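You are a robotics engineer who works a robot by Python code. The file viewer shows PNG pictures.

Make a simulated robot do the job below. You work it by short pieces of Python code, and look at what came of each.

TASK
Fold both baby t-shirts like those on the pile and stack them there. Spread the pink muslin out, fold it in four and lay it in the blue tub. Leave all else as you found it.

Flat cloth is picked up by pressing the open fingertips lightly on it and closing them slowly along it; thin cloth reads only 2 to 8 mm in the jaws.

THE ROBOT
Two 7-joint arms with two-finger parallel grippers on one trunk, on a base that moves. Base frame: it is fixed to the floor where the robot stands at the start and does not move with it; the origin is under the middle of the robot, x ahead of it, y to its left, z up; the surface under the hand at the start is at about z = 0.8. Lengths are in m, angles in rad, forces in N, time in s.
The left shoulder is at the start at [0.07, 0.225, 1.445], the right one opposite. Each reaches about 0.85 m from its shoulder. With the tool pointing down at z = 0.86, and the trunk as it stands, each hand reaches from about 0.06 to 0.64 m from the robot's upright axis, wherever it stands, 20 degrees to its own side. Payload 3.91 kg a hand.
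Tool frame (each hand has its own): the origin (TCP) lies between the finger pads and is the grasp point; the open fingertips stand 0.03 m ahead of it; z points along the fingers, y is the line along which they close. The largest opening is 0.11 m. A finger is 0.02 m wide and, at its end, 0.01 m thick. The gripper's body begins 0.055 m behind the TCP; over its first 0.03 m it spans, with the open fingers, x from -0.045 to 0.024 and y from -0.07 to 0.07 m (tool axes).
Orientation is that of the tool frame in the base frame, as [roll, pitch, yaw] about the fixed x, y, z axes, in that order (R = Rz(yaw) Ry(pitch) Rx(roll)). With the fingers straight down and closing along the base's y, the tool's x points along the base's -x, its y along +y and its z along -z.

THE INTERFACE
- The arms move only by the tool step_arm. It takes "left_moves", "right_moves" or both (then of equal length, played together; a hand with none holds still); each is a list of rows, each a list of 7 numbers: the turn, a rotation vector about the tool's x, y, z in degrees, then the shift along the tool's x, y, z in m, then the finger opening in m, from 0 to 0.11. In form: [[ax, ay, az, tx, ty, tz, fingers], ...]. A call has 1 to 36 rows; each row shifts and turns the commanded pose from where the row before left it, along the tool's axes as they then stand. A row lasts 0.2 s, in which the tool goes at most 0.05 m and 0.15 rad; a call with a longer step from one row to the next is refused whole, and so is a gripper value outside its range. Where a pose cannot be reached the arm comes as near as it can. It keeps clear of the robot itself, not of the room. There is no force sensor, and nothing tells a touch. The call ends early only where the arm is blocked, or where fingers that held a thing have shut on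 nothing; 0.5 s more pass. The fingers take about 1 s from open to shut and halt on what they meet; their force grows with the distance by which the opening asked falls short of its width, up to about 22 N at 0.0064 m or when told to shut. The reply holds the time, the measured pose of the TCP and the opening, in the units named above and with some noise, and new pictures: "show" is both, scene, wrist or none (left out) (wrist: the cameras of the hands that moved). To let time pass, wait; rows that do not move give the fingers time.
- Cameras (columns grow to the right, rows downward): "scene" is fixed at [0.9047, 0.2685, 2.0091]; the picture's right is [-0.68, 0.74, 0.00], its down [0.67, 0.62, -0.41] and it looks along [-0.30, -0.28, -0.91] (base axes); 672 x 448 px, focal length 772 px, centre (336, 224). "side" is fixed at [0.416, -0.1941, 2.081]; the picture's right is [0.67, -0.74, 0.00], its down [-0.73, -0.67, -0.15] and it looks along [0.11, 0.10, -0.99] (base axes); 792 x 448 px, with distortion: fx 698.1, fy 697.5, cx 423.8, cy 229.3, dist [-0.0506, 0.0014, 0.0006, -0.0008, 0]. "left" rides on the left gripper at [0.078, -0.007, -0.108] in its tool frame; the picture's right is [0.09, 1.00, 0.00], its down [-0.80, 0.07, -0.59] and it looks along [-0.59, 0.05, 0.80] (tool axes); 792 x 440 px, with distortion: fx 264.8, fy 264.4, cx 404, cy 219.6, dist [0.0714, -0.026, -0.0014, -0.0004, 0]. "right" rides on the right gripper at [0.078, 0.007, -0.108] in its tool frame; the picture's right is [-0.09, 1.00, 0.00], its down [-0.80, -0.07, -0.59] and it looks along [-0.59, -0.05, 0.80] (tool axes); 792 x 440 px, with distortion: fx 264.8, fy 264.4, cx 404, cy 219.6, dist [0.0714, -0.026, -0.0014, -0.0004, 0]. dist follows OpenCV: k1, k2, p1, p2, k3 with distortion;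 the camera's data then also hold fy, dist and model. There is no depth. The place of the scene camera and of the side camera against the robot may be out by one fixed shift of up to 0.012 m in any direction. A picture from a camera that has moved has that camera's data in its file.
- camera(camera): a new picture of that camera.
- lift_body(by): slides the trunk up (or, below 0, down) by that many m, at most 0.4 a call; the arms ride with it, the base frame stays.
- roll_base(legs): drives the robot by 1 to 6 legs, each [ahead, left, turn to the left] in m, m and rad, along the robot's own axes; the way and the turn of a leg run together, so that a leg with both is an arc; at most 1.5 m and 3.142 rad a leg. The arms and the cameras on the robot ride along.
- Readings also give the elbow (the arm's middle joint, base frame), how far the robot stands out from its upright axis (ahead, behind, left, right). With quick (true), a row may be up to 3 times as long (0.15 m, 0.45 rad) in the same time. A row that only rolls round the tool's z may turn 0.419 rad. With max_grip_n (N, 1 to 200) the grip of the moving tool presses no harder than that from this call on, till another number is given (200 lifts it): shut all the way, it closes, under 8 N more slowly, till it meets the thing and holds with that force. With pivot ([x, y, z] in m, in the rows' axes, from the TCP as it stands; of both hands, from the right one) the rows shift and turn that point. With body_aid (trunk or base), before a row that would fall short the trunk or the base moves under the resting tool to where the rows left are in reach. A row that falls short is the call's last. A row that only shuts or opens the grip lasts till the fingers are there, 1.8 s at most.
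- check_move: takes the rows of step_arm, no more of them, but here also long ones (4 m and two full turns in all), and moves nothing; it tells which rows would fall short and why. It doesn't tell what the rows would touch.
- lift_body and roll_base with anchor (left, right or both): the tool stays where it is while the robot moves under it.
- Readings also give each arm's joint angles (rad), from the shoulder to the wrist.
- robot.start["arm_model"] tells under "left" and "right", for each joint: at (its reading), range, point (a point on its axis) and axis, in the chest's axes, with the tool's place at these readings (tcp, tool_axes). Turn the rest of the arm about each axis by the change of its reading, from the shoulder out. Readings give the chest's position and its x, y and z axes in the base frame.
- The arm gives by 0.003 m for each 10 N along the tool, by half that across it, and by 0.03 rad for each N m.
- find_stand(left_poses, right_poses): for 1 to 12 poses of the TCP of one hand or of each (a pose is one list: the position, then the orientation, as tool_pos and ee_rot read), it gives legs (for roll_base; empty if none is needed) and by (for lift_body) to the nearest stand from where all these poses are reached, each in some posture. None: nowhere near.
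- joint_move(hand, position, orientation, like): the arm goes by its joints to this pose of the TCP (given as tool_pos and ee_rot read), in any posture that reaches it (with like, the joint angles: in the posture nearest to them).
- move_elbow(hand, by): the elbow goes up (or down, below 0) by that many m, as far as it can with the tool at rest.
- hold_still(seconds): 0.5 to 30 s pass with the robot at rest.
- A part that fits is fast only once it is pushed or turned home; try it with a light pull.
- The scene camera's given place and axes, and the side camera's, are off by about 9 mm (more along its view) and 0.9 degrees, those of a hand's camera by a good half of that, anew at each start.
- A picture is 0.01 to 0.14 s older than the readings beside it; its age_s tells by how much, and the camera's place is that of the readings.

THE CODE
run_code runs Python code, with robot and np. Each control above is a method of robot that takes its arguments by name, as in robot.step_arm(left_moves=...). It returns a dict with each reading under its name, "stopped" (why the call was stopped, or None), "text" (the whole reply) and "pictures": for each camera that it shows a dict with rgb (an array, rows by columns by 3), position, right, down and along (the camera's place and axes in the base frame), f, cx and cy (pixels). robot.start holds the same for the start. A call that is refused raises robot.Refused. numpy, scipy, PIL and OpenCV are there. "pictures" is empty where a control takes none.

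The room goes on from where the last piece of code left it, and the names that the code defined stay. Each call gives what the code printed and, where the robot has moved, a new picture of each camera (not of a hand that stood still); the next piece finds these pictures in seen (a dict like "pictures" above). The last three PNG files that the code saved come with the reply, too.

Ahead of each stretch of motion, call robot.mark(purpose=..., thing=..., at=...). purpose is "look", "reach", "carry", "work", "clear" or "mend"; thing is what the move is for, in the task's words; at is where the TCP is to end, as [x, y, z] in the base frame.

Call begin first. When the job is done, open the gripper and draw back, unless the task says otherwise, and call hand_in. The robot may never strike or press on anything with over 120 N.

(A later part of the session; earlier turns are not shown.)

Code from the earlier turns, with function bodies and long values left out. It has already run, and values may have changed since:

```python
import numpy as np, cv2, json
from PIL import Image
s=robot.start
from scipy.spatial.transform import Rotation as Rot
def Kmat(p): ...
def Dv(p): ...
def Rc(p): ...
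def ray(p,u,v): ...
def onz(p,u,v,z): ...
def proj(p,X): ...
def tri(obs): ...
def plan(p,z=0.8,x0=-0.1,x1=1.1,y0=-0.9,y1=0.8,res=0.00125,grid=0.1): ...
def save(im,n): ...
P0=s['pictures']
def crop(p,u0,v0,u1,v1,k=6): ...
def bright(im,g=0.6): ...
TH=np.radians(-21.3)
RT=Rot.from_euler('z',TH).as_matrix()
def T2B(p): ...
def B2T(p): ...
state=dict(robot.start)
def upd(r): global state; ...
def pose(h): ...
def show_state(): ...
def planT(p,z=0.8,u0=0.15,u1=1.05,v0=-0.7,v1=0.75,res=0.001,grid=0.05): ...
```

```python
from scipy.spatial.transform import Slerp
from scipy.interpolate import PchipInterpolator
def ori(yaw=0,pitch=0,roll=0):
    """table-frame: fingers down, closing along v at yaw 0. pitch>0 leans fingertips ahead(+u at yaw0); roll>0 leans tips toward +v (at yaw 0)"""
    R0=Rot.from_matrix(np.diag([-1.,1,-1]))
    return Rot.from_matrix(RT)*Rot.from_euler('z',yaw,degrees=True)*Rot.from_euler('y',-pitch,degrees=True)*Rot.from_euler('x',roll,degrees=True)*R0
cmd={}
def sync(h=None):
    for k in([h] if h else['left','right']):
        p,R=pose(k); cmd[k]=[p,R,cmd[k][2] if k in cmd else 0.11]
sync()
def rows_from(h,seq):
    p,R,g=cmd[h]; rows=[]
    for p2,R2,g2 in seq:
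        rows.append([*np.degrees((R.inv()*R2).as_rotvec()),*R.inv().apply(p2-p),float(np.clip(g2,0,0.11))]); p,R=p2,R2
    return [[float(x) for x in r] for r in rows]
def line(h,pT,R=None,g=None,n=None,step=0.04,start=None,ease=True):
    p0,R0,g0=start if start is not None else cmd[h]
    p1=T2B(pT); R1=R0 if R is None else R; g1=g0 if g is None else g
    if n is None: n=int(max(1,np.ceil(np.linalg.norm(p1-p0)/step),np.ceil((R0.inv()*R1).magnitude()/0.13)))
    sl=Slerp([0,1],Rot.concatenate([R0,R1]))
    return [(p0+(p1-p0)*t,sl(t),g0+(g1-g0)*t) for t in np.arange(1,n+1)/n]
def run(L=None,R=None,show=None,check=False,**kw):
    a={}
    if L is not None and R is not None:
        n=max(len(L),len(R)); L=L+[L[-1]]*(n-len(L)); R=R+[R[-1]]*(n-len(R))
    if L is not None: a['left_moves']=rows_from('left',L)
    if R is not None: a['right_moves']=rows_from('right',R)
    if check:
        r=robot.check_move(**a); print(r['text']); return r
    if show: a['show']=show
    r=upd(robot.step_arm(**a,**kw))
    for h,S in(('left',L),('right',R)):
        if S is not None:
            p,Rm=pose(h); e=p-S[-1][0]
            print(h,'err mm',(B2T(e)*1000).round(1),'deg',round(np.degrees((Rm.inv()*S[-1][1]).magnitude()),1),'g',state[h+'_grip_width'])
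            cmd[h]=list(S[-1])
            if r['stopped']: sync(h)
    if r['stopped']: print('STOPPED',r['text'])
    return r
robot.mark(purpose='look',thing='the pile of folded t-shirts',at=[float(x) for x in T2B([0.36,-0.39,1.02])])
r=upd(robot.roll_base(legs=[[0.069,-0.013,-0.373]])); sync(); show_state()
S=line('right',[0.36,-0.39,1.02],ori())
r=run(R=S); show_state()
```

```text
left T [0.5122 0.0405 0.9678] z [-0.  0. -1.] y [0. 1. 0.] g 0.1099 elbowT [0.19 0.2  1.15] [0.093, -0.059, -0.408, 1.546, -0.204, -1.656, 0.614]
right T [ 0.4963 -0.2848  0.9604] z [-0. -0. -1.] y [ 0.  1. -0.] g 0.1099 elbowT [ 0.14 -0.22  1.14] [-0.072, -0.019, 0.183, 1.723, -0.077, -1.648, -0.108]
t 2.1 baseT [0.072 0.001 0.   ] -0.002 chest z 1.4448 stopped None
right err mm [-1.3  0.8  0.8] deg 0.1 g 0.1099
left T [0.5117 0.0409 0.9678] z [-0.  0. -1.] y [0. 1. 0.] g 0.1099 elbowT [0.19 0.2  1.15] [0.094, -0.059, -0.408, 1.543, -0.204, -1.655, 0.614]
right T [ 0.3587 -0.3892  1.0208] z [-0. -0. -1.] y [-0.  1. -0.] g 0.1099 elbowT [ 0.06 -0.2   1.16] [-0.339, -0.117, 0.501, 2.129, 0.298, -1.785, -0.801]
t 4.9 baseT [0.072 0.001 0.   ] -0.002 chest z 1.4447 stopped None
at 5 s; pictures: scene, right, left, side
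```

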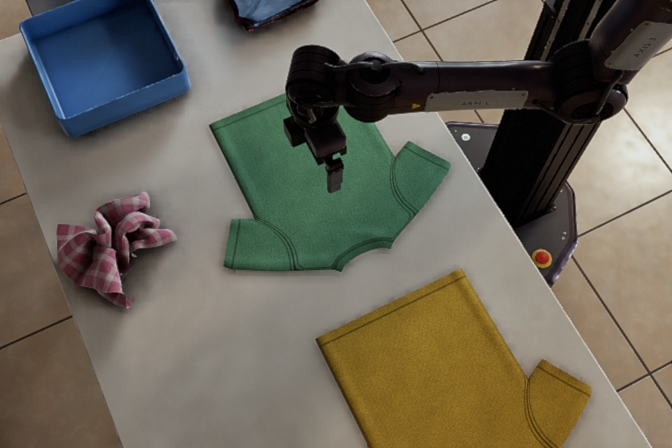

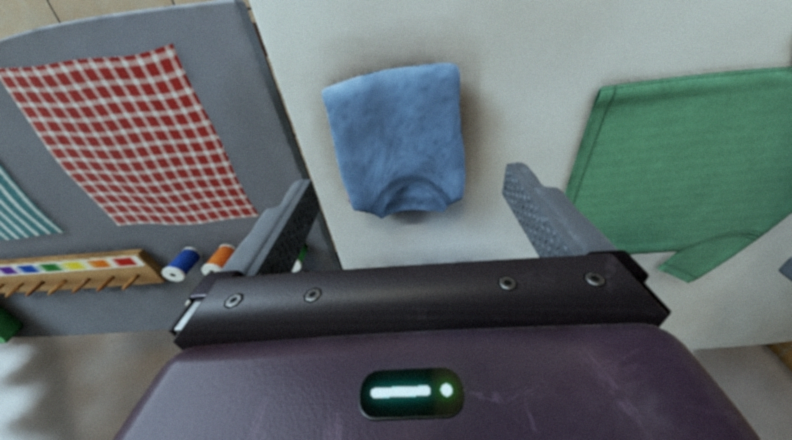

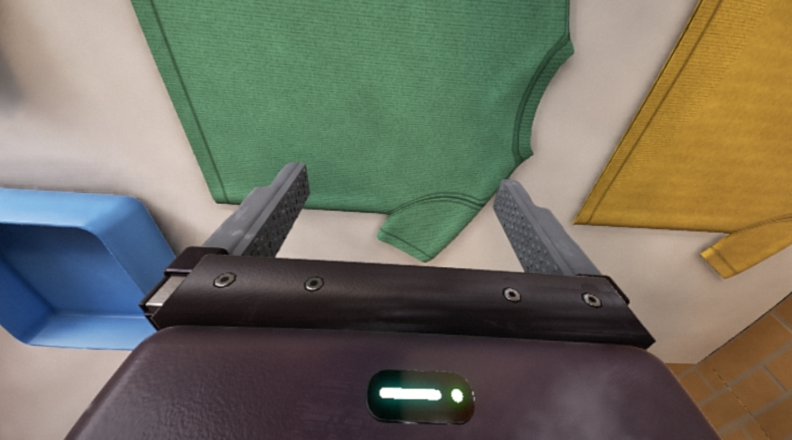

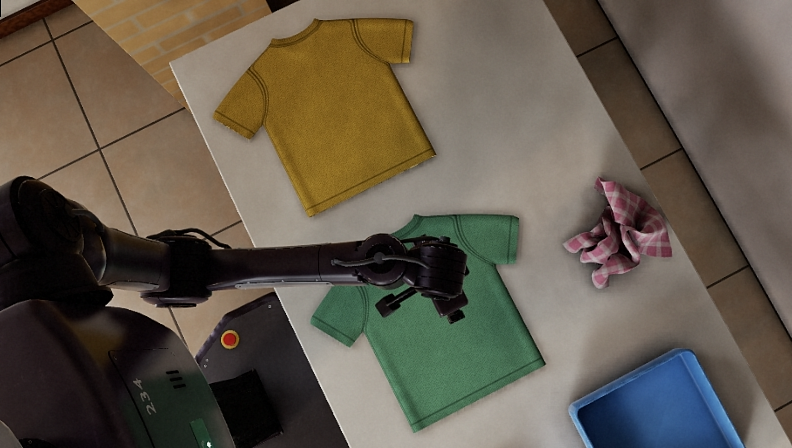

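```python
P1=dict(seen)
def avg(cam,n=4):
    ps=[robot.camera(camera=cam)['pictures'][cam] for i in range(n)]
    q=dict(ps[-1]); q['rgb']=np.mean([p['rgb'].astype(float) for p in ps],0).round().astype(np.uint8); return q
P1={k:avg(k) for k in('right','left','scene','side')}
save(crop(P1['right'],290,30,510,250,5),'a.png')
save(planT(P1['right'],0.84,0.25,0.55,-0.58,-0.24,0.0003,0.02),'b.png')
save(bright(crop(P1['scene'],215,0,335,50,10)),'c.png')
```

```text
at 5 s; pictures: a.png, b.png, c.png
```

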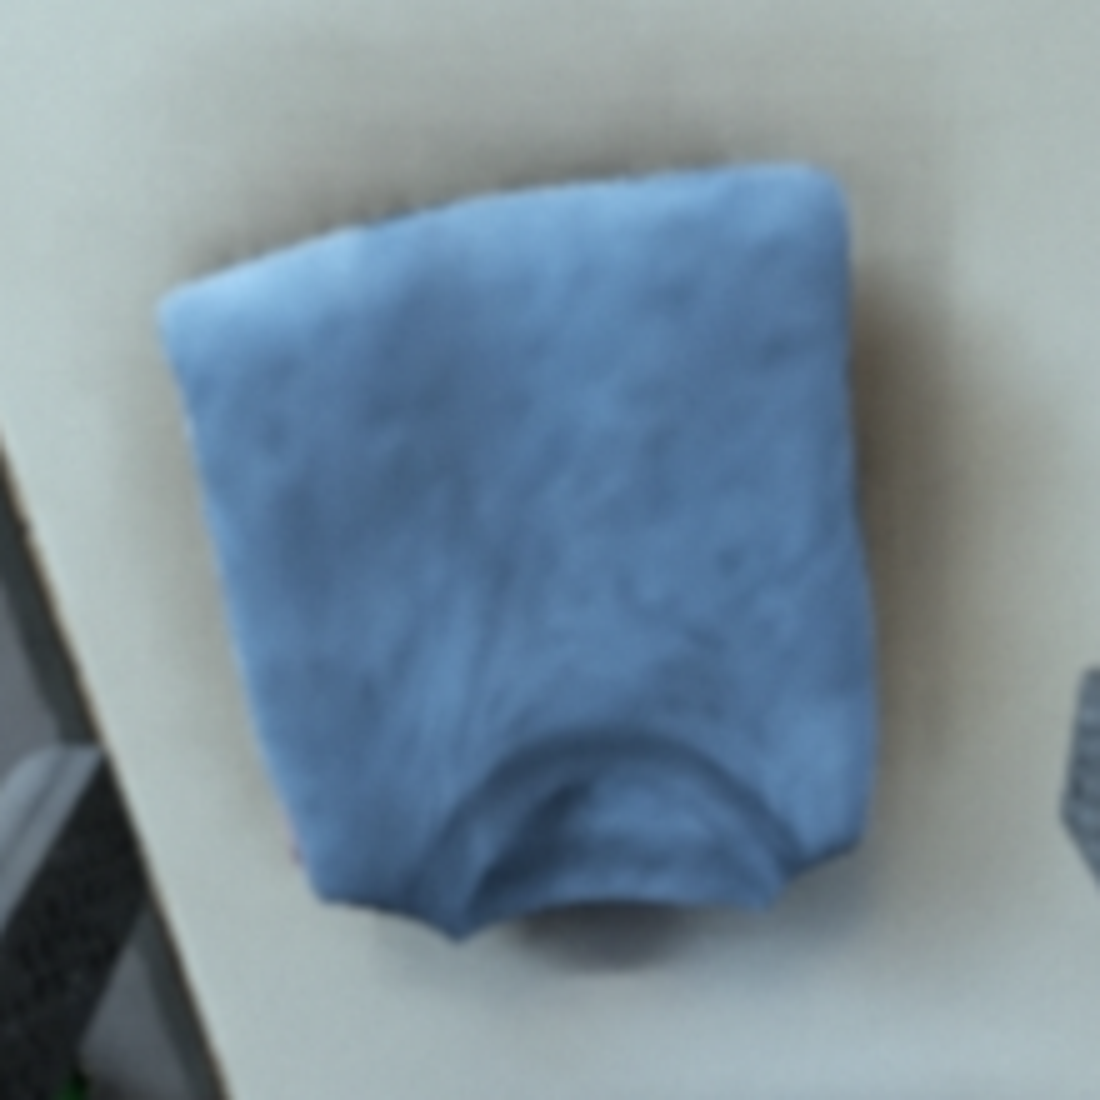

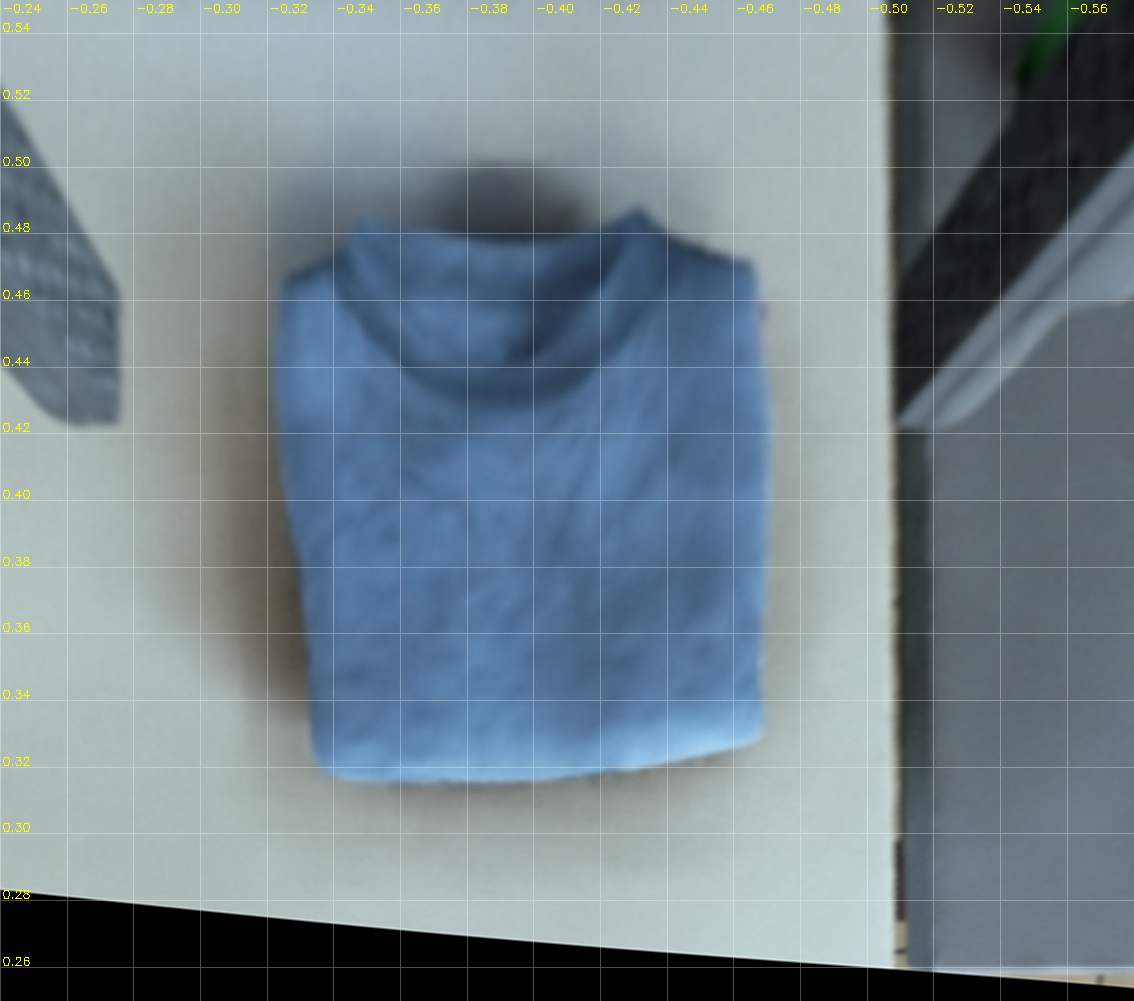

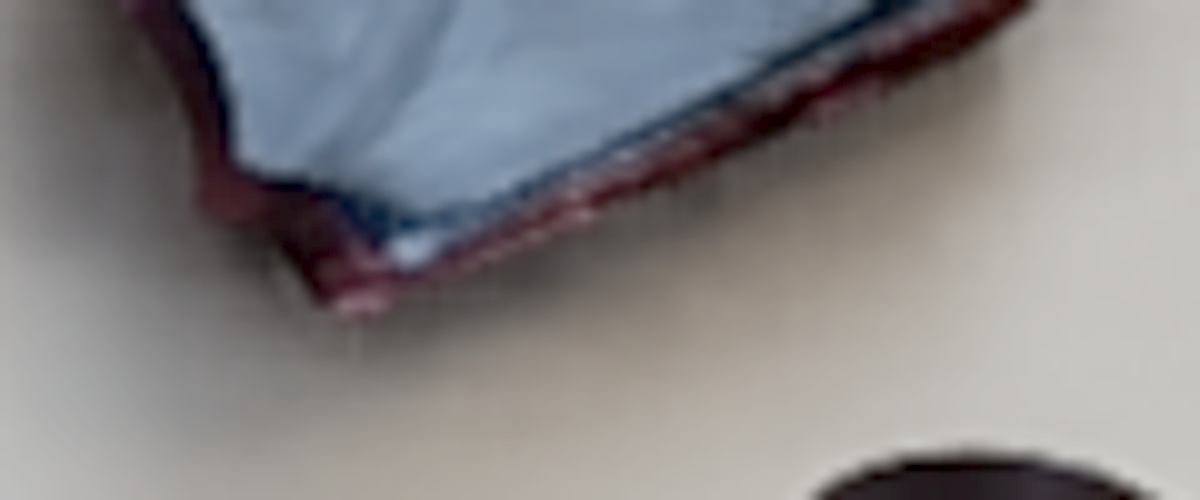

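```python
from scipy.optimize import least_squares
from scipy import ndimage as ndi
def chroma(im,col):
    f=im.astype(float)+1; 
    if col=='g': return (f[...,1]-f[...,0])/(f.sum(2)/3+10)
    return (f[...,0]-f[...,2])/(f.sum(2)/3+10)
def contour_pts(p,col):
    c=cv2.GaussianBlur(chroma(p['rgb'],col),(0,0),0.7)
    f=p['rgb'].astype(float)
    if col=='g': m=(c>0.3)&(f[...,1]>f[...,2]*1.08)&(f[...,1]>45)
    else: m=(c>0.72)&(f[...,1]>f[...,0]*0.66)&(f[...,0]>60)
    k=4
    mm=cv2.resize(cv2.GaussianBlur(m.astype(np.float32),(0,0),0.8),None,fx=k,fy=k,interpolation=cv2.INTER_LINEAR)>0.5
    cs,_=cv2.findContours(mm.astype(np.uint8),cv2.RETR_EXTERNAL,cv2.CHAIN_APPROX_NONE)
    out=[(c_[::16,0]+0.5)/k-0.5 for c_ in cs if cv2.contourArea(c_)>k*k*400]
    if not out: return np.zeros((0,2))
    q=np.vstack(out); H,W=m.shape
    return q[(q[:,0]>3)&(q[:,0]<W-4)&(q[:,1]>3)&(q[:,1]<H-4)]
def normed(p,uv):
    n=cv2.undistortPointsIter(np.array(uv,float).reshape(-1,1,2),Kmat(p),Dv(p),None,None,(3,100,1e-9))[:,0]
    return np.c_[n,np.ones(len(n))]
CAL={k:np.zeros(6) for k in('scene','side','left','right')}
def corr(p,c):
    q=dict(p); R=Rc(p).T
    q['position']=np.array(p['position'])+R@c[:3]; R2=R@Rot.from_rotvec(c[3:]).as_matrix()
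    q['right'],q['down'],q['along']=R2.T; return q
def bp(p,n,z):
    d=n@Rc(p); o=p['position']; X=o+d*((z-o[2])/d[:,2])[:,None]; return (X@RT)[:,:2]
G0=np.array([[0.632,-0.172],[0.632,0.03],[0.667,0.015],[0.711,0.087],[0.607,0.145],[0.542,0.179],[0.449,0.179],[0.387,0.145],[0.285,0.083],[0.329,0.012],[0.365,0.028],[0.365,-0.172]])
Y0=G0+[-0.003,0.436]
segs=[(0,1),(1,2),(2,3),(3,4),(4,5),(6,7),(7,8),(8,9),(9,10),(10,11),(11,0)]
def segd(Q,V):
    D=[];T=[]
    for a,b in segs:
        e=V[b]-V[a];L=np.linalg.norm(e);e=e/L;t=(Q-V[a])@e; nn=(Q-V[a])@np.array([-e[1],e[0]])
        D.append(np.hypot(nn,np.maximum(0,np.maximum(-t,t-L))));T.append((t>0.006)&(t<L-0.006))
    D=np.array(D);i=D.argmin(0);return i,D.min(0),np.array(T)[i,np.arange(len(Q))]
views=[(k,P[k]) for P in(P0,P1) for k in CAL]
data=[]
for k,p in views:
    for j,col in enumerate('gy'):
        q=contour_pts(p,col)
        if len(q): data.append((k,p,j,normed(p,q)))
names=list(CAL)
x=np.r_[0.805,np.zeros(24),G0.ravel(),Y0.ravel()]
def unpack(x): return x[0],{k:x[1+6*i:7+6*i] for i,k in enumerate(names)},[x[25:49].reshape(-1,2),x[49:73].reshape(-1,2)]
for thr in(0.025,0.012,0.006,0.004,0.004):
    z,C,V=unpack(x); A=[]
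    for k,p,j,n in data:
        i,d,ok=segd(bp(corr(p,C[k]),n,z),V[j]); m=ok&(d<thr); A.append((k,p,j,n[m],i[m]))
    def res(x):
        z,C,V=unpack(x); r=[]
        for k,p,j,n,i in A:
            if len(n)==0: continue
            Q=bp(corr(p,C[k]),n,z); sg=np.array(segs)[i]; a=V[j][sg[:,0]];e=V[j][sg[:,1]]-a;e/=np.linalg.norm(e,axis=1)[:,None]
            dd=((Q-a)[:,1]*e[:,0]-(Q-a)[:,0]*e[:,1])/0.002
            r.append(np.sign(dd)*np.sqrt(2*(np.sqrt(1+dd**2)-1))*0.4)
        for k in names:
            sc=1 if k in('scene','side') else 0.5
            r.append(C[k][:3]/(0.007*sc)); r.append(C[k][3:]/(0.009*sc))
        r.append((V[0]-G0).ravel()/0.02);r.append((V[1]-Y0).ravel()/0.02)
        return np.concatenate(r)
    o=least_squares(res,x,x_scale=0.01,max_nfev=15); x=o.x
    print(thr,o.cost,len(o.fun),x[0])
z,C,V=unpack(x)
cov=np.linalg.inv(o.jac.T@o.jac); print('sd z',np.sqrt(cov[0,0]))
for k in C: print(k,C[k].round(4))
print(V[0].round(4));print(V[1].round(4))
CAL={k:C[k].copy() for k in C}
def cc(k,P=None): return corr((P or seen)[k],CAL[k])
ims=[planT(corr(p,C[k]),z,0.22,0.75,-0.25,0.68,0.002) for k,p in views]
save(np.vstack([np.hstack(ims[0:3]),np.hstack(ims[3:6]),np.hstack(ims[6:8]+[ims[0]*0])]),'a.png')
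```

```text
0.025 150.9564198749074 1870 0.800541675898286
0.012 45.45351886760472 1797 0.7997153705419248
0.006 28.32864458161622 1785 0.7994460205332363
0.004 24.53245024459413 1768 0.799456556423632
0.004 24.635838855759975 1775 0.7994615464725137
sd z 0.0027921485272691254
scene [-0.0002  0.0018  0.0055 -0.0079  0.0027 -0.0072]
side [-0.001   0.0007 -0.0133 -0.0036 -0.0029  0.0002]
left [ 0.0001 -0.0007  0.      0.0004  0.0009  0.0006]
right [-0.0044 -0.0025 -0.0001 -0.0033  0.0039  0.0051]
[[ 0.6255 -0.1739]
 [ 0.6247  0.0349]
 [ 0.6637  0.0169]
 [ 0.7086  0.0909]
 [ 0.6227  0.1372]
 [ 0.5393  0.1726]
 [ 0.4499  0.1769]
 [ 0.3689  0.14  ]
 [ 0.2724  0.0869]
 [ 0.3211  0.013 ]
 [ 0.3587  0.0309]
 [ 0.361  -0.1766]]
[[0.6217 0.2677]
 [0.6209 0.4728]
 [0.6602 0.4584]
 [0.7055 0.5321]
 [0.6161 0.5821]
 [0.5378 0.6118]
 [0.4452 0.6168]
 [0.3687 0.5841]
 [0.2681 0.5284]
 [0.3157 0.4534]
 [0.3535 0.4707]
 [0.3565 0.2643]]
at 5 s; pictures: a.png
```

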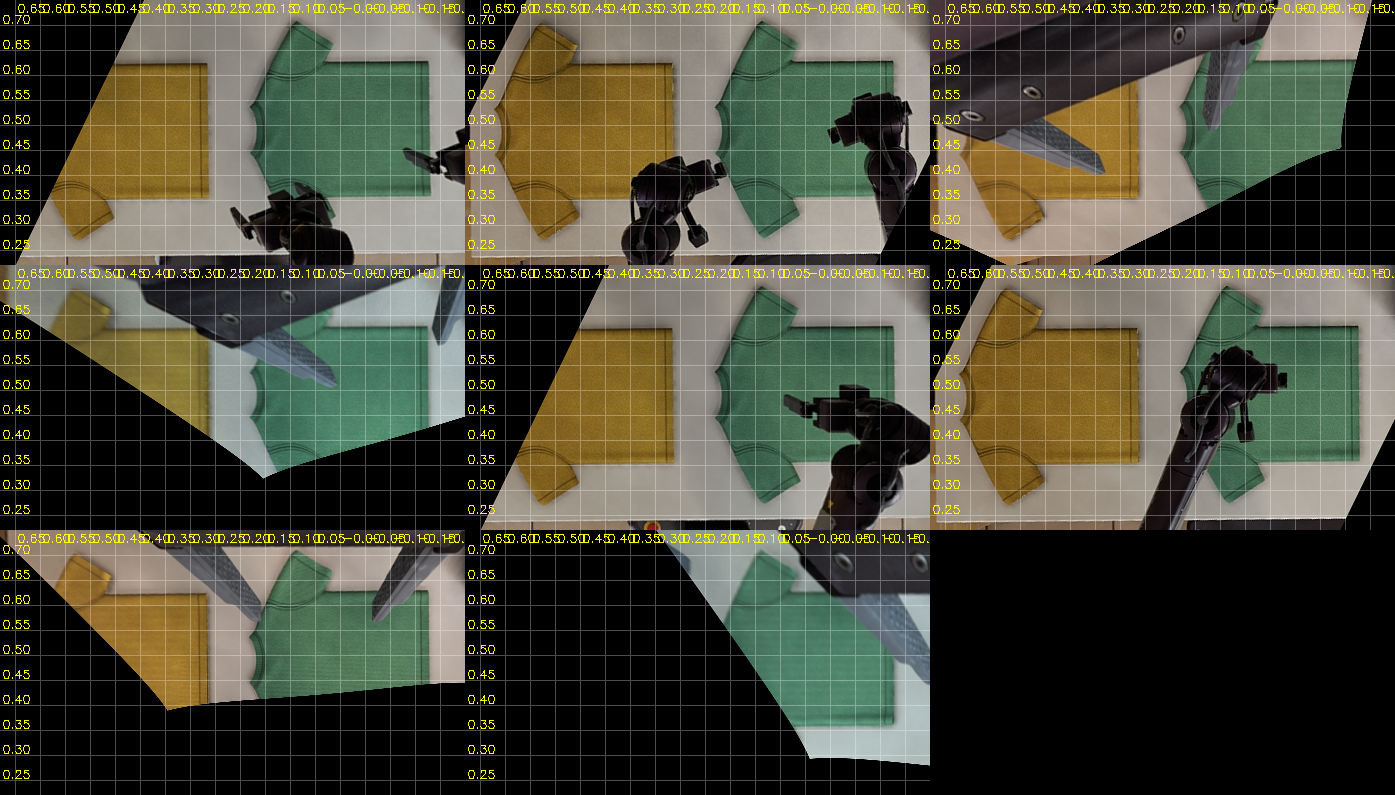

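```python
def tips(h,g=None):
    p,R=pose(h); g=state[h+'_grip_width'] if g is None else g
    return np.array([p+R.apply([sx*0.01,sy*g/2,0.03]) for sy in(-1,1) for sx in(-1,1)])
out=[]
for h in('left','right'):
    k=5;u0,v0=270,140
    im=crop(P1[h],u0,v0,560,240,k).copy()
    for pp,col in((P1[h],(255,0,0)),(cc(h,P1),(0,255,255))):
        for u,v in proj(pp,tips(h)):
            cv2.circle(im,(int((u-u0+.5)*k),int((v-v0+.5)*k)),4,col,-1)
    out.append(im)
save(np.vstack(out),'a.png')
save(crop(P1['left'],340,130,792,300,3),'b.png')
```

```text
at 5 s; pictures: a.png, b.png
```

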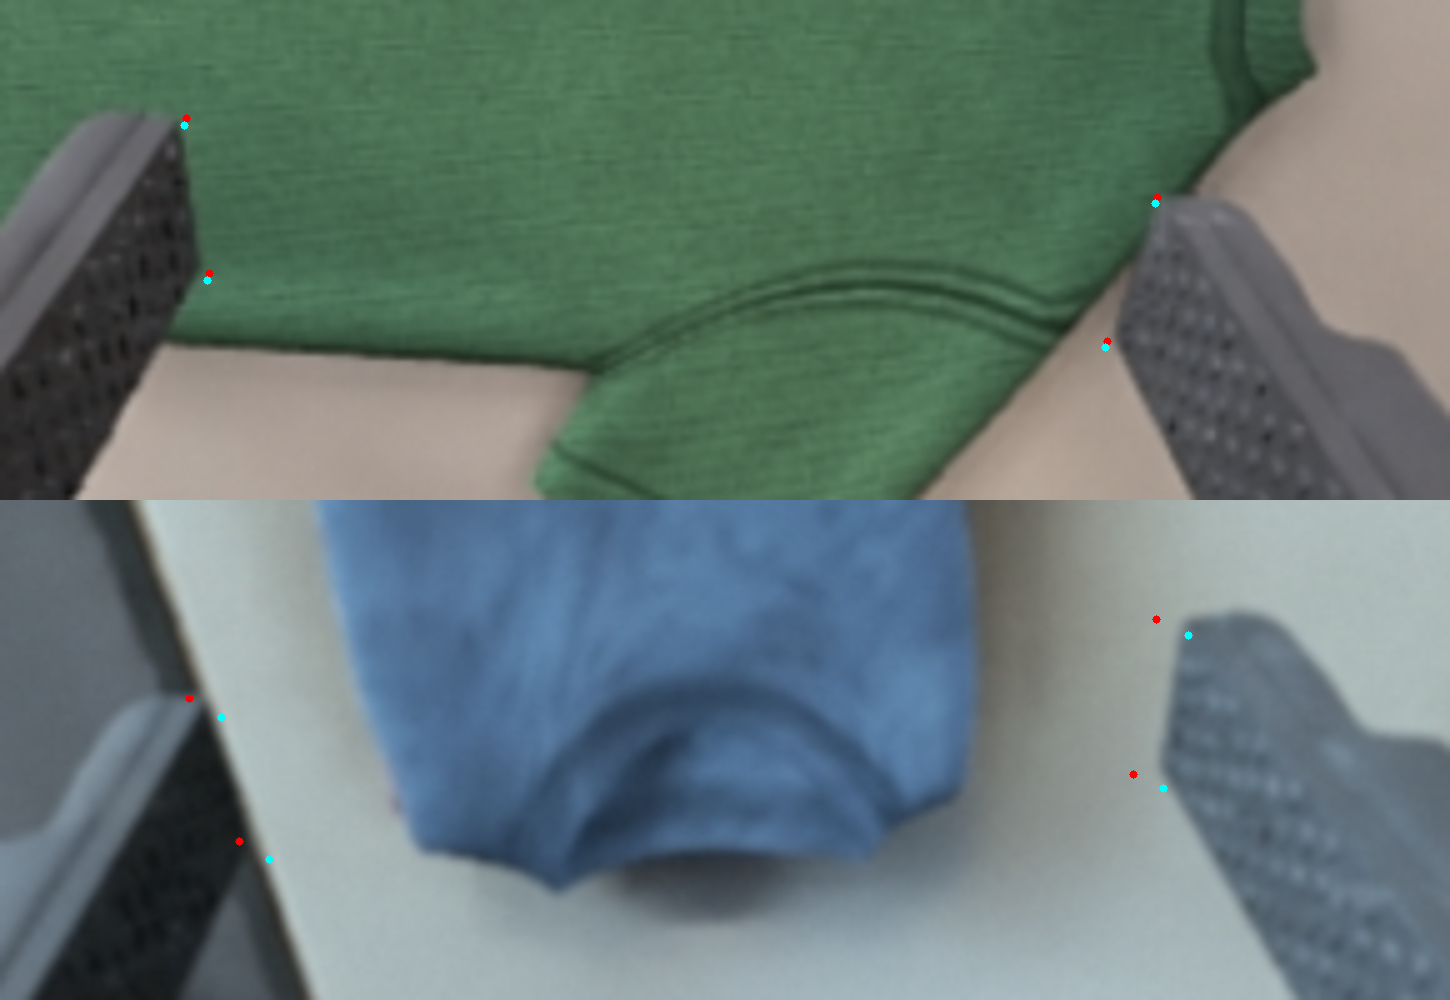

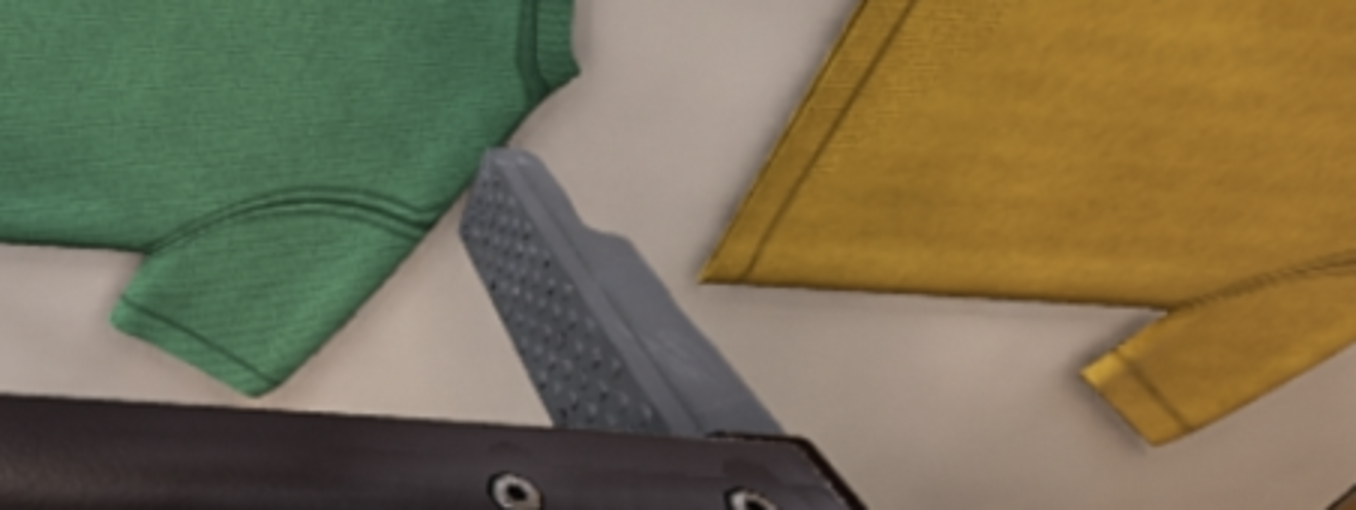

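```python
TIPPX={'left':np.array([[309.9,193.9],[305.5,163.1],[492.3,207.1],[500.9,178.9]]),'right':np.array([[319.5,207.1],[310.5,178.9],[501.7,193.9],[506.1,163.5]])}
TIP3={h:tips(h,0.111) for h in TIPPX}
def res2(x):
    z,C,V=unpack(x)
    return np.r_[res(x),np.concatenate([(proj(corr(P1[h],C[h]),TIP3[h])-TIPPX[h]).ravel()/1.0 for h in TIPPX])]
o=least_squares(res2,x,x_scale=0.01,max_nfev=20); x=o.x; z,C,V=unpack(x); print(o.cost,z,o.fun[-16:].round(1))
CAL={k:C[k].copy() for k in C}
for k in C: print(k,C[k].round(4))
VG,VY=V[0].copy(),V[1].copy(); print(VG.round(3).tolist());print(VY.round(3).tolist())
X,e=tri([(cc('scene',P1),238.3,16.3),(cc('right',P1),290+770/5-.5,30+908/5-.5)]);print('pile collar',B2T(X),e)
X,e=tri([(cc('right',P0),77,20),(cc('right',P1),290+770/5-.5,30+908/5-.5)]);print('pile collar',B2T(X),e)
X,e=tri([(cc('scene',P1),253,22),(cc('right',P1),290+865/5-.5,30+848/5-.5)]);print('pile shoulder',B2T(X),e)

def path(h,wps,n=None,step=0.04,rstep=0.12,start=None,ease=True):
    """smooth path through waypoints [(pT,R,g)], None keeps the last value"""
    p0,R0,g0=start if start is not None else cmd[h]
    ps=[np.array(p0)];Rs=[R0];gs=[g0]
    for w in wps:
        w=list(w)+[None]*(3-len(w))
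        ps.append(ps[-1] if w[0] is None else T2B(w[0]));Rs.append(Rs[-1] if w[1] is None else w[1]);gs.append(gs[-1] if w[2] is None else w[2])
    ps=np.array(ps)
    d=[max(np.linalg.norm(ps[i+1]-ps[i])/step,(Rs[i].inv()*Rs[i+1]).magnitude()/rstep,0.3) for i in range(len(ps)-1)]
    s=np.r_[0,np.cumsum(d)]
    f=PchipInterpolator(s,ps@RT); sl=Slerp(s,Rot.concatenate(Rs))
    m=n or int(np.ceil(s[-1]*(1.15 if ease else 1)))
    while True:
        t=np.arange(1,m+1)/m
        if ease: t=0.7*t+0.3*(0.5-0.5*np.cos(np.pi*t))
        t=np.clip(t*s[-1],0,s[-1])
        S=[(RT@f(a),sl(a),float(np.interp(a,s,gs))) for a in t]
        pp=[p0]+[q[0] for q in S];rr=[R0]+[q[1] for q in S]
        if n or (max(np.linalg.norm(np.diff(pp,axis=0),axis=1))<0.049 and max((a.inv()*b).magnitude() for a,b in zip(rr,rr[1:]))<0.148): return S
        m+=1
def both(wl,wr,sl=None,sr=None,n=None,**k):
    n=n or max(len(path('left',wl,start=sl,**k)),len(path('right',wr,start=sr,**k)))
    return path('left',wl,n=n,start=sl,**k),path('right',wr,n=n,start=sr,**k)
def W(p): return [float(a) for a in T2B(p)]
def tilt(R,axis_heading,deg):
    """lean the fingertips toward the table-frame heading (deg) by deg"""
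    d=np.radians(axis_heading); ax=T2B([np.sin(d),-np.cos(d),0])
    return Rot.from_rotvec(ax*np.radians(deg))*R
def attip(pT,R): return np.array(pT,float)-B2T(R.apply([0,0,0.03]))
print(B2T(tilt(ori(),0,30).apply([0,0,1])))
L,R=both([([0.67,0.07,0.87],ori(-121),0.035),([0.67,0.07,0.83],),([0.56,0.07,0.94],tilt(ori(-90),0,20)),([0.44,0.07,0.85],tilt(ori(-59),31,45))],
         [([0.605,-0.155,0.87],ori(90),0.035),([0.605,-0.155,0.83],),([0.56,-0.155,0.87],tilt(ori(90),0,20)),([0.5,-0.155,0.85],tilt(ori(90),0,45))],n=36)
run(L,R,check=True)
```

```text
28.09718011270203 0.8006464786699513 [ 0.1 -0.  -0.1 -0.4 -1.   0.4  0.5 -0.1  0.7  0.9 -0.1  0.4 -0.3 -0.
  0.2 -0.6]
scene [-0.0005  0.001   0.0058 -0.0086  0.0028 -0.0079]
side [-0.0005  0.001  -0.0126 -0.0027 -0.0032 -0.0005]
left [-0.0001  0.0002 -0.0001 -0.0002  0.0021  0.0002]
right [-0.0033 -0.0003  0.0002 -0.0026  0.0049  0.0027]
[[0.626, -0.173], [0.625, 0.036], [0.664, 0.018], [0.709, 0.091], [0.623, 0.138], [0.539, 0.173], [0.45, 0.177], [0.369, 0.14], [0.273, 0.087], [0.322, 0.014], [0.359, 0.031], [0.362, -0.176]]
[[0.622, 0.268], [0.621, 0.473], [0.66, 0.459], [0.706, 0.532], [0.616, 0.582], [0.538, 0.612], [0.445, 0.617], [0.369, 0.584], [0.268, 0.528], [0.316, 0.453], [0.354, 0.471], [0.357, 0.264]]
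pile collar [ 0.49184708 -0.34909325  0.83149924] [np.float64(0.0015249621646668203), np.float64(0.001524962164666852)]
pile collar [ 0.49106422 -0.34842729  0.8319234 ] [np.float64(0.0007958177245593399), np.float64(0.0007958177245593737)]
pile shoulder [ 0.47296899 -0.32421113  0.83342549] [np.float64(0.0008443244833210103), np.float64(0.0008443244833210683)]
[ 5.00000000e-01 -4.37861487e-17 -8.66025404e-01]
left hand would fall short: row 20, 21, 22 (row 20: the arm is stretched; short by 0.006 m and 0.052 rad; another posture of the arm reaches the last pose; with body_aid the robot looks for a place from which the rows are in reach)
at 5 s; pictures: scene, side
```

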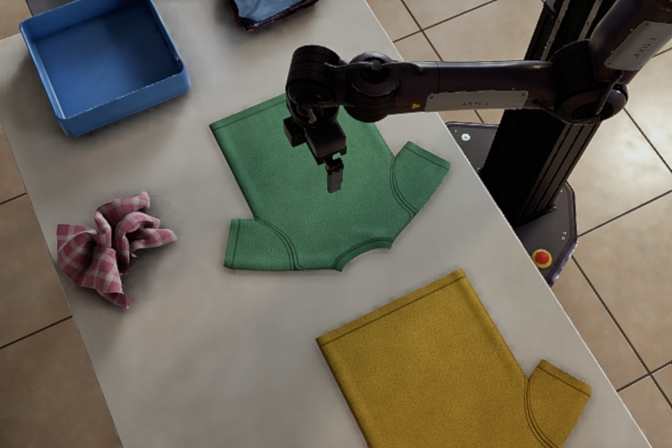

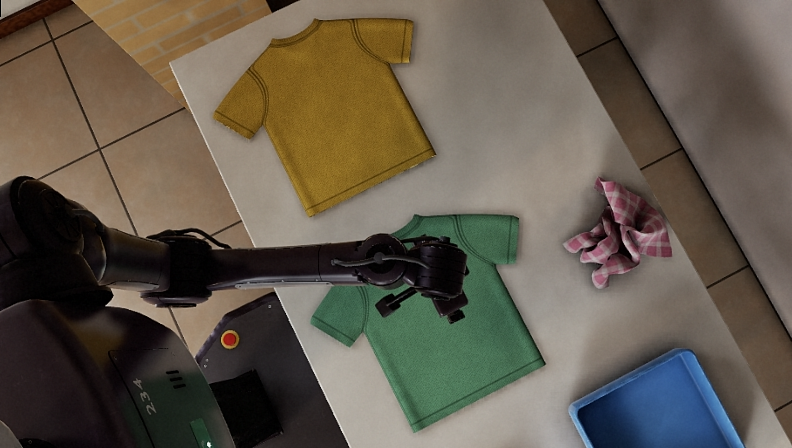

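```python
ZT=0.800
def nrm(a): a=np.array(a,float); return a/np.linalg.norm(a)
cd=nrm(VG[3]-VG[2]); cn=np.array([cd[1],-cd[0]]); print(cd,cn)
GO=0.036
cuff=VG[2]+0.55*(VG[3]-VG[2]); gl=cuff-cn*(0.003+GO/2); yawl=-90+np.degrees(np.arctan2(cn[1],cn[0]))
gr=np.array([VG[0][0]-0.003-GO/2,VG[0][1]+0.022]); print(gl,gr,yawl)
robot.mark(purpose='reach',thing='green t-shirt, far sleeve and hem corner',at=W([*gl,0.83]))
upd(robot.lift_body(by=-0.06)); sync()
L,R=both([([gl[0]-0.03,gl[1],0.885],ori(yawl+15),0.045),([*gl,0.85],ori(yawl),GO)],[([0.5,-0.24,0.92],ori(55),0.06),([*gr,0.85],ori(90),GO)])
r=run(L,R,check=True)
if 'short' not in r['text']:
    run(L,R)
show_state()
```

```text
[0.51778332 0.8555118 ] [ 0.8555118  -0.51778332]
[0.67068318 0.06916499] [ 0.60505588 -0.15074938] -121.18367806326596
every row is in reach
left err mm [ 3.3  0.2 -2.8] deg 0.1 g 0.036
right err mm [1.4 1.2 0.1] deg 0.2 g 0.035
left T [0.6739 0.0693 0.8472] z [-0. -0. -1.] y [ 0.86 -0.52 -0.  ] g 0.036 elbowT [0.39 0.17 1.22] [0.923, -0.138, -0.459, 0.199, -0.567, -1.023, -1.225]
right T [ 0.6064 -0.1495  0.8501] z [ 0. -0. -1.] y [-1. -0. -0.] g 0.035 elbowT [ 0.25 -0.22  1.11] [0.325, -0.019, -0.155, 1.126, -0.218, -1.438, -1.204]
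t 11.5 baseT [0.072 0.001 0.   ] -0.002 chest z 1.3846 stopped None
at 12 s; pictures: scene, right, left, side
```

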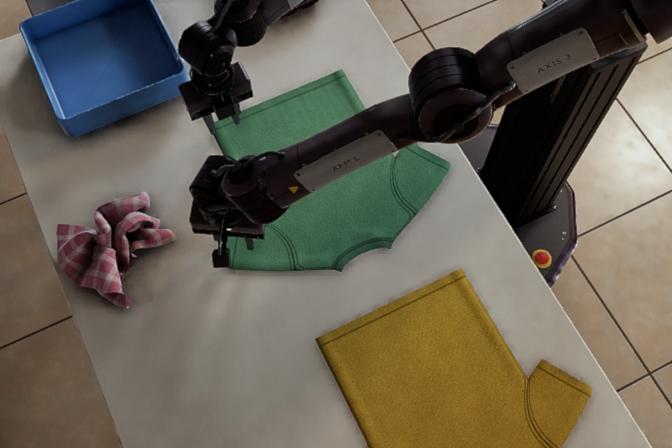

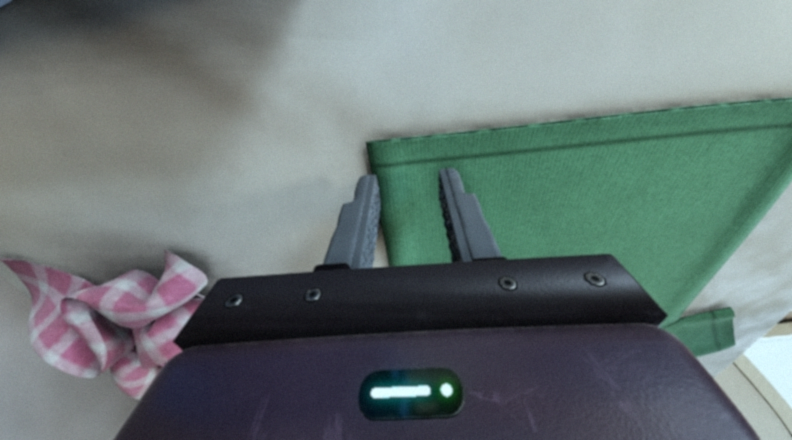

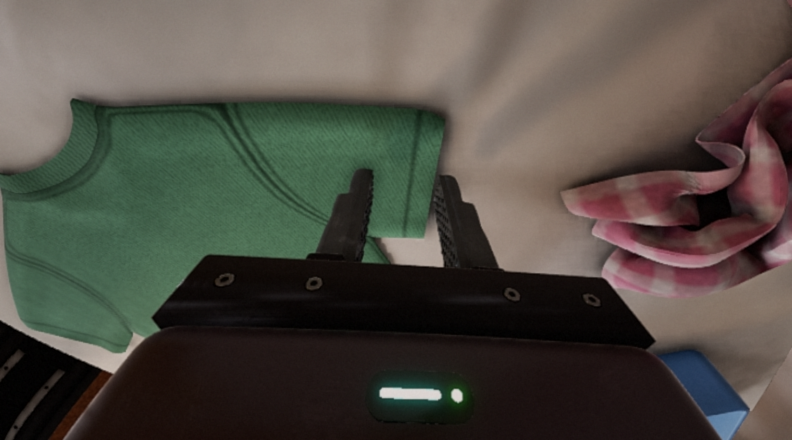

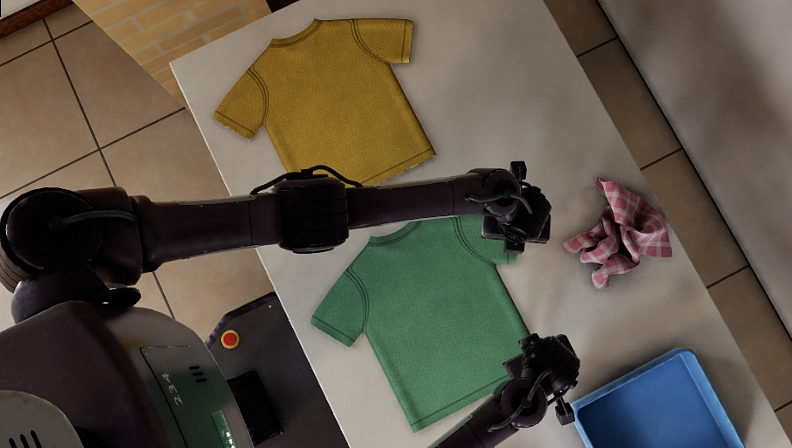

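```python
P2={k:avg(k,3) for k in('left','right')}
def gcont(p):
    f=p['rgb'].astype(float); c=cv2.GaussianBlur((f[...,1]-f[...,0])/(f.sum(2)/3+10),(0,0),0.7)
    m=(c>0.16)&(f[...,1]>f[...,2]*1.06)
    k=4
    mm=cv2.resize(cv2.GaussianBlur(m.astype(np.float32),(0,0),0.8),None,fx=k,fy=k,interpolation=cv2.INTER_LINEAR)>0.5
    cs,_=cv2.findContours(mm.astype(np.uint8),cv2.RETR_EXTERNAL,cv2.CHAIN_APPROX_NONE)
    q=np.vstack([(c_[::16,0]+0.5)/k-0.5 for c_ in cs if cv2.contourArea(c_)>k*k*400]); return q[(q[:,0]>3)&(q[:,0]<788)&(q[:,1]>3)&(q[:,1]<250)]
for k in P2: data.append((k,P2[k],0,normed(P2[k],gcont(P2[k]))))
for thr in(0.006,0.004,0.003):
    z,C,V=unpack(x); A=[]
    for k,p,j,n in data:
        i,d,ok=segd(bp(corr(p,C[k]),n,z),V[j]); m=ok&(d<thr); A.append((k,p,j,n[m],i[m]))
    o=least_squares(res2,x,x_scale=0.01,max_nfev=15); x=o.x; print(o.cost,x[0])
z,C,V=unpack(x); CAL={k:C[k].copy() for k in C}
for k in C: print(k,C[k].round(4))
VG,VY=V[0].copy(),V[1].copy(); print(VG.round(3).tolist())
def markT(im,pts,u1,v1,res,col=(255,0,0)):
    for q in pts: cv2.circle(im,(int(round((v1-q[1])/res)),int(round((u1-q[0])/res))),3,col,-1)
    return im
ims=[]
for h,v1 in(('left',0.2),('right',-0.03)):
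    im=planT(cc(h,P2),z,0.5,0.75,v1-0.22,v1,0.0004,0.02); ims.append(markT(markT(im,[B2T(t) for t in tips(h)],0.75,v1,0.0004),VG,0.75,v1,0.0004,(0,255,255)))
save(np.hstack(ims),'a.png')
L,R=both([([*gl,0.828],)],[([*gr,0.828],)],n=3); run(L,R,check=True)
```

```text
42.6826830063363 0.8000821764193988
38.60805284154274 0.8000775583262372
36.05756236900381 0.8000401744420782
scene [-0.0012  0.0017  0.0024 -0.009   0.003  -0.0094]
side [-0.0011  0.0016 -0.0156 -0.0013 -0.0024 -0.0019]
left [-0.0005 -0.0001  0.0004 -0.0026  0.005  -0.0009]
right [-0.0033 -0.0008  0.0006 -0.0051  0.0049  0.0023]
[[0.628, -0.172], [0.626, 0.035], [0.666, 0.018], [0.711, 0.093], [0.624, 0.139], [0.54, 0.175], [0.45, 0.177], [0.371, 0.142], [0.273, 0.088], [0.323, 0.014], [0.36, 0.032], [0.362, -0.175]]
every row is in reach
at 12 s; pictures: scene, side, a.png
```

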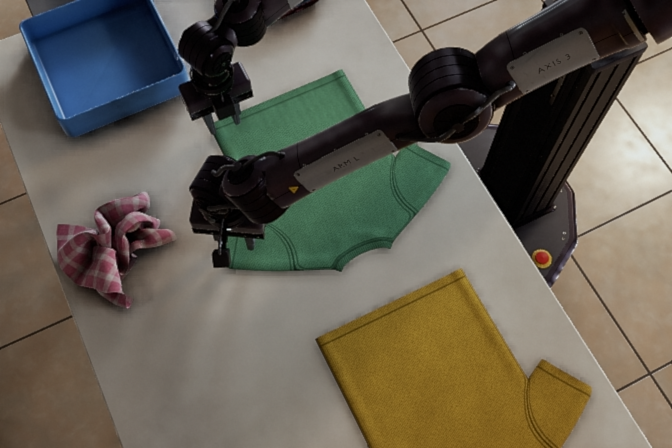

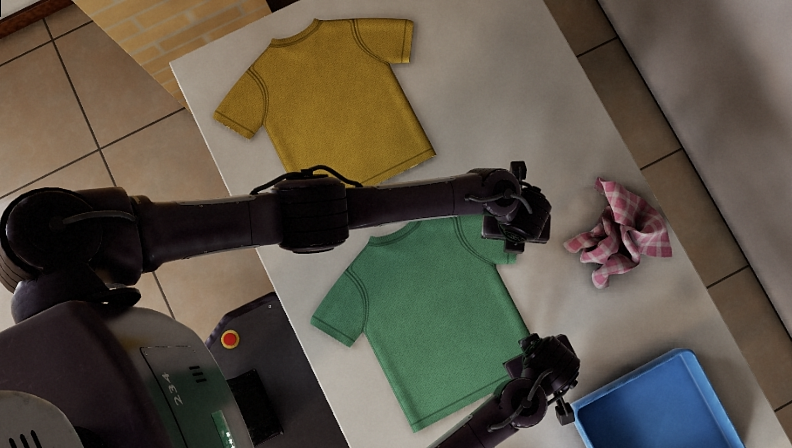

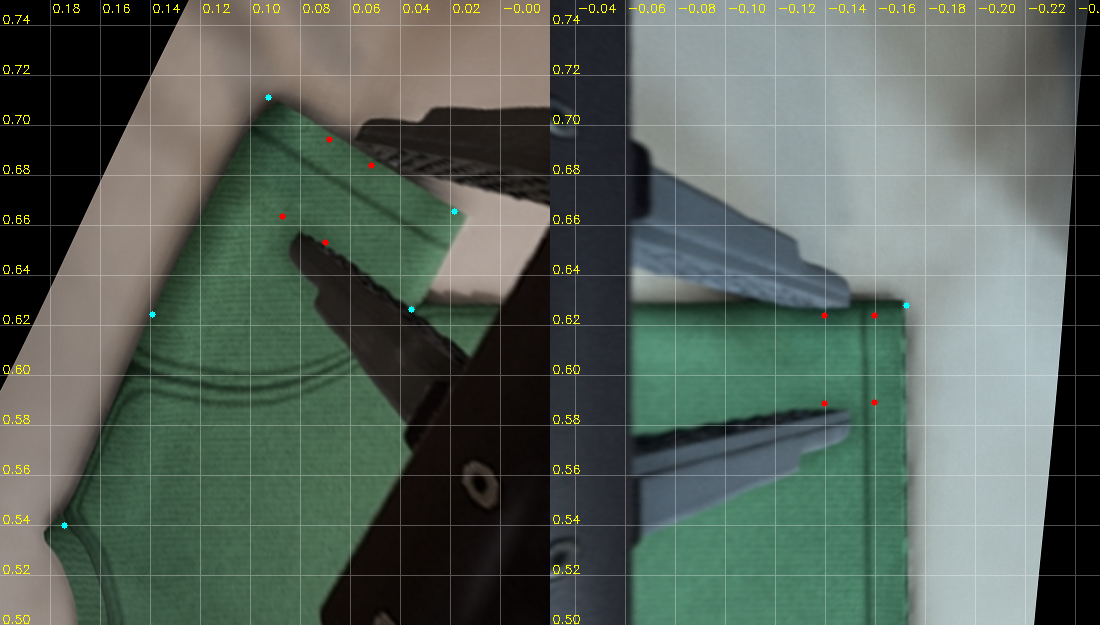

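```python
L,R=both([([*gl,0.830],)],[([*gr,0.830],)],n=4); run(L,R); show_state()
```

```text
left err mm [ 4.9 -0.1  2. ] deg 0.3 g 0.036
right err mm [0.9 1.8 2.2] deg 0.3 g 0.035
left T [0.6756 0.069  0.832 ] z [ 0. -0. -1.] y [ 0.86 -0.52  0.01] g 0.036 elbowT [0.38 0.16 1.22] [0.909, -0.211, -0.225, 0.122, -0.101, -1.037, -1.724]
right T [ 0.6059 -0.149   0.8322] z [ 0. -0. -1.] y [-1. -0. -0.] g 0.035 elbowT [ 0.26 -0.22  1.11] [0.346, -0.016, -0.169, 1.044, -0.208, -1.379, -1.203]
t 12.8 baseT [0.072 0.001 0.   ] -0.002 chest z 1.3848 stopped None
at 13 s; pictures: scene, right, left, side
```

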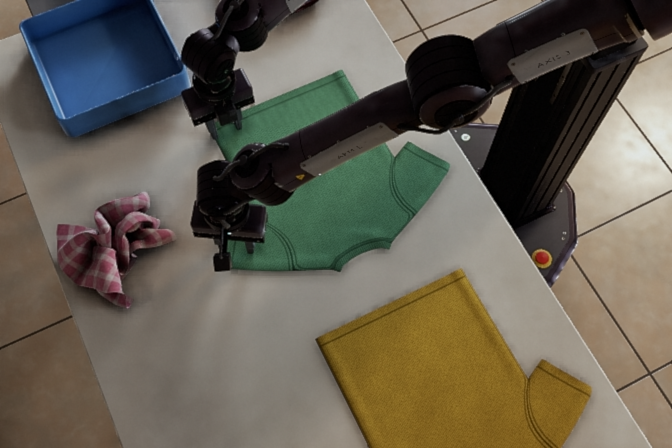

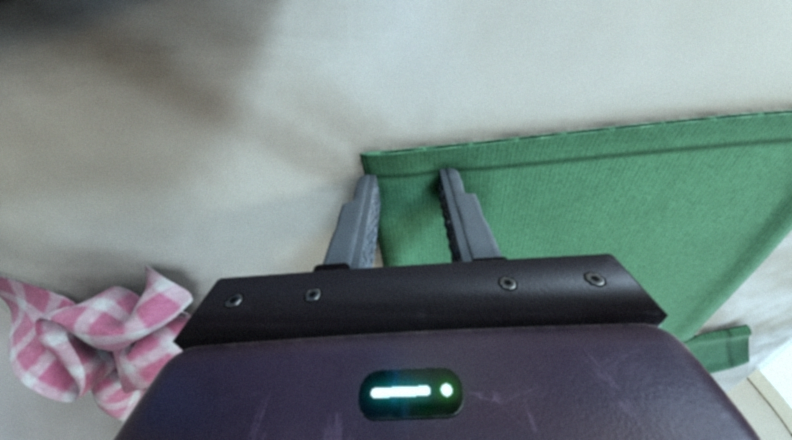

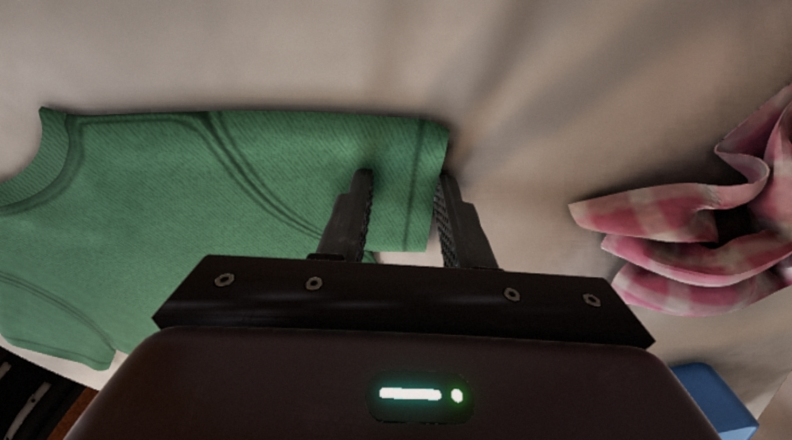

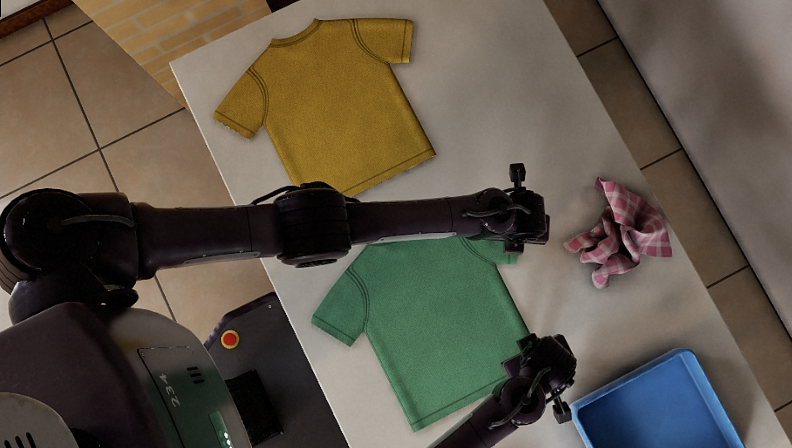

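```python
def pinch(h,shift=(0,0,0),gs=None):
    p,R,g=cmd[h]
    if gs is None: gs=list(np.arange(g-0.006,0.0115,-0.006))+[0,0,0]
    n=len(gs); fr=np.clip((np.arange(n))/(n-3),0,1)
    return [(p+T2B(shift)*f,R,gg) for f,gg in zip(fr,gs)]
robot.mark(purpose='work',thing='green t-shirt: pinch the far side',at=W([*(gl-cn*0.01),0.83]))
run(pinch('left',[*(-cn*0.010),0]),pinch('right',[-0.010,0,0])); show_state()
```

```text
left err mm [ 3.8 -0.2  2. ] deg 0.3 g 0.0046
right err mm [1.7 1.4 2.3] deg 0.2 g 0.0034
left T [0.6659 0.0742 0.832 ] z [ 0. -0. -1.] y [ 0.85 -0.52  0.  ] g 0.0046 elbowT [0.35 0.17 1.18] [0.728, -0.161, -0.251, 0.447, -0.134, -1.178, -1.698]
right T [ 0.5968 -0.1493  0.8323] z [ 0.  0. -1.] y [-1.  0. -0.] g 0.0034 elbowT [ 0.25 -0.22  1.1 ] [0.307, -0.012, -0.166, 1.094, -0.216, -1.389, -1.197]
t 14.9 baseT [0.072 0.001 0.   ] -0.002 chest z 1.3852 stopped None
at 15 s; pictures: scene, right, left, side
```

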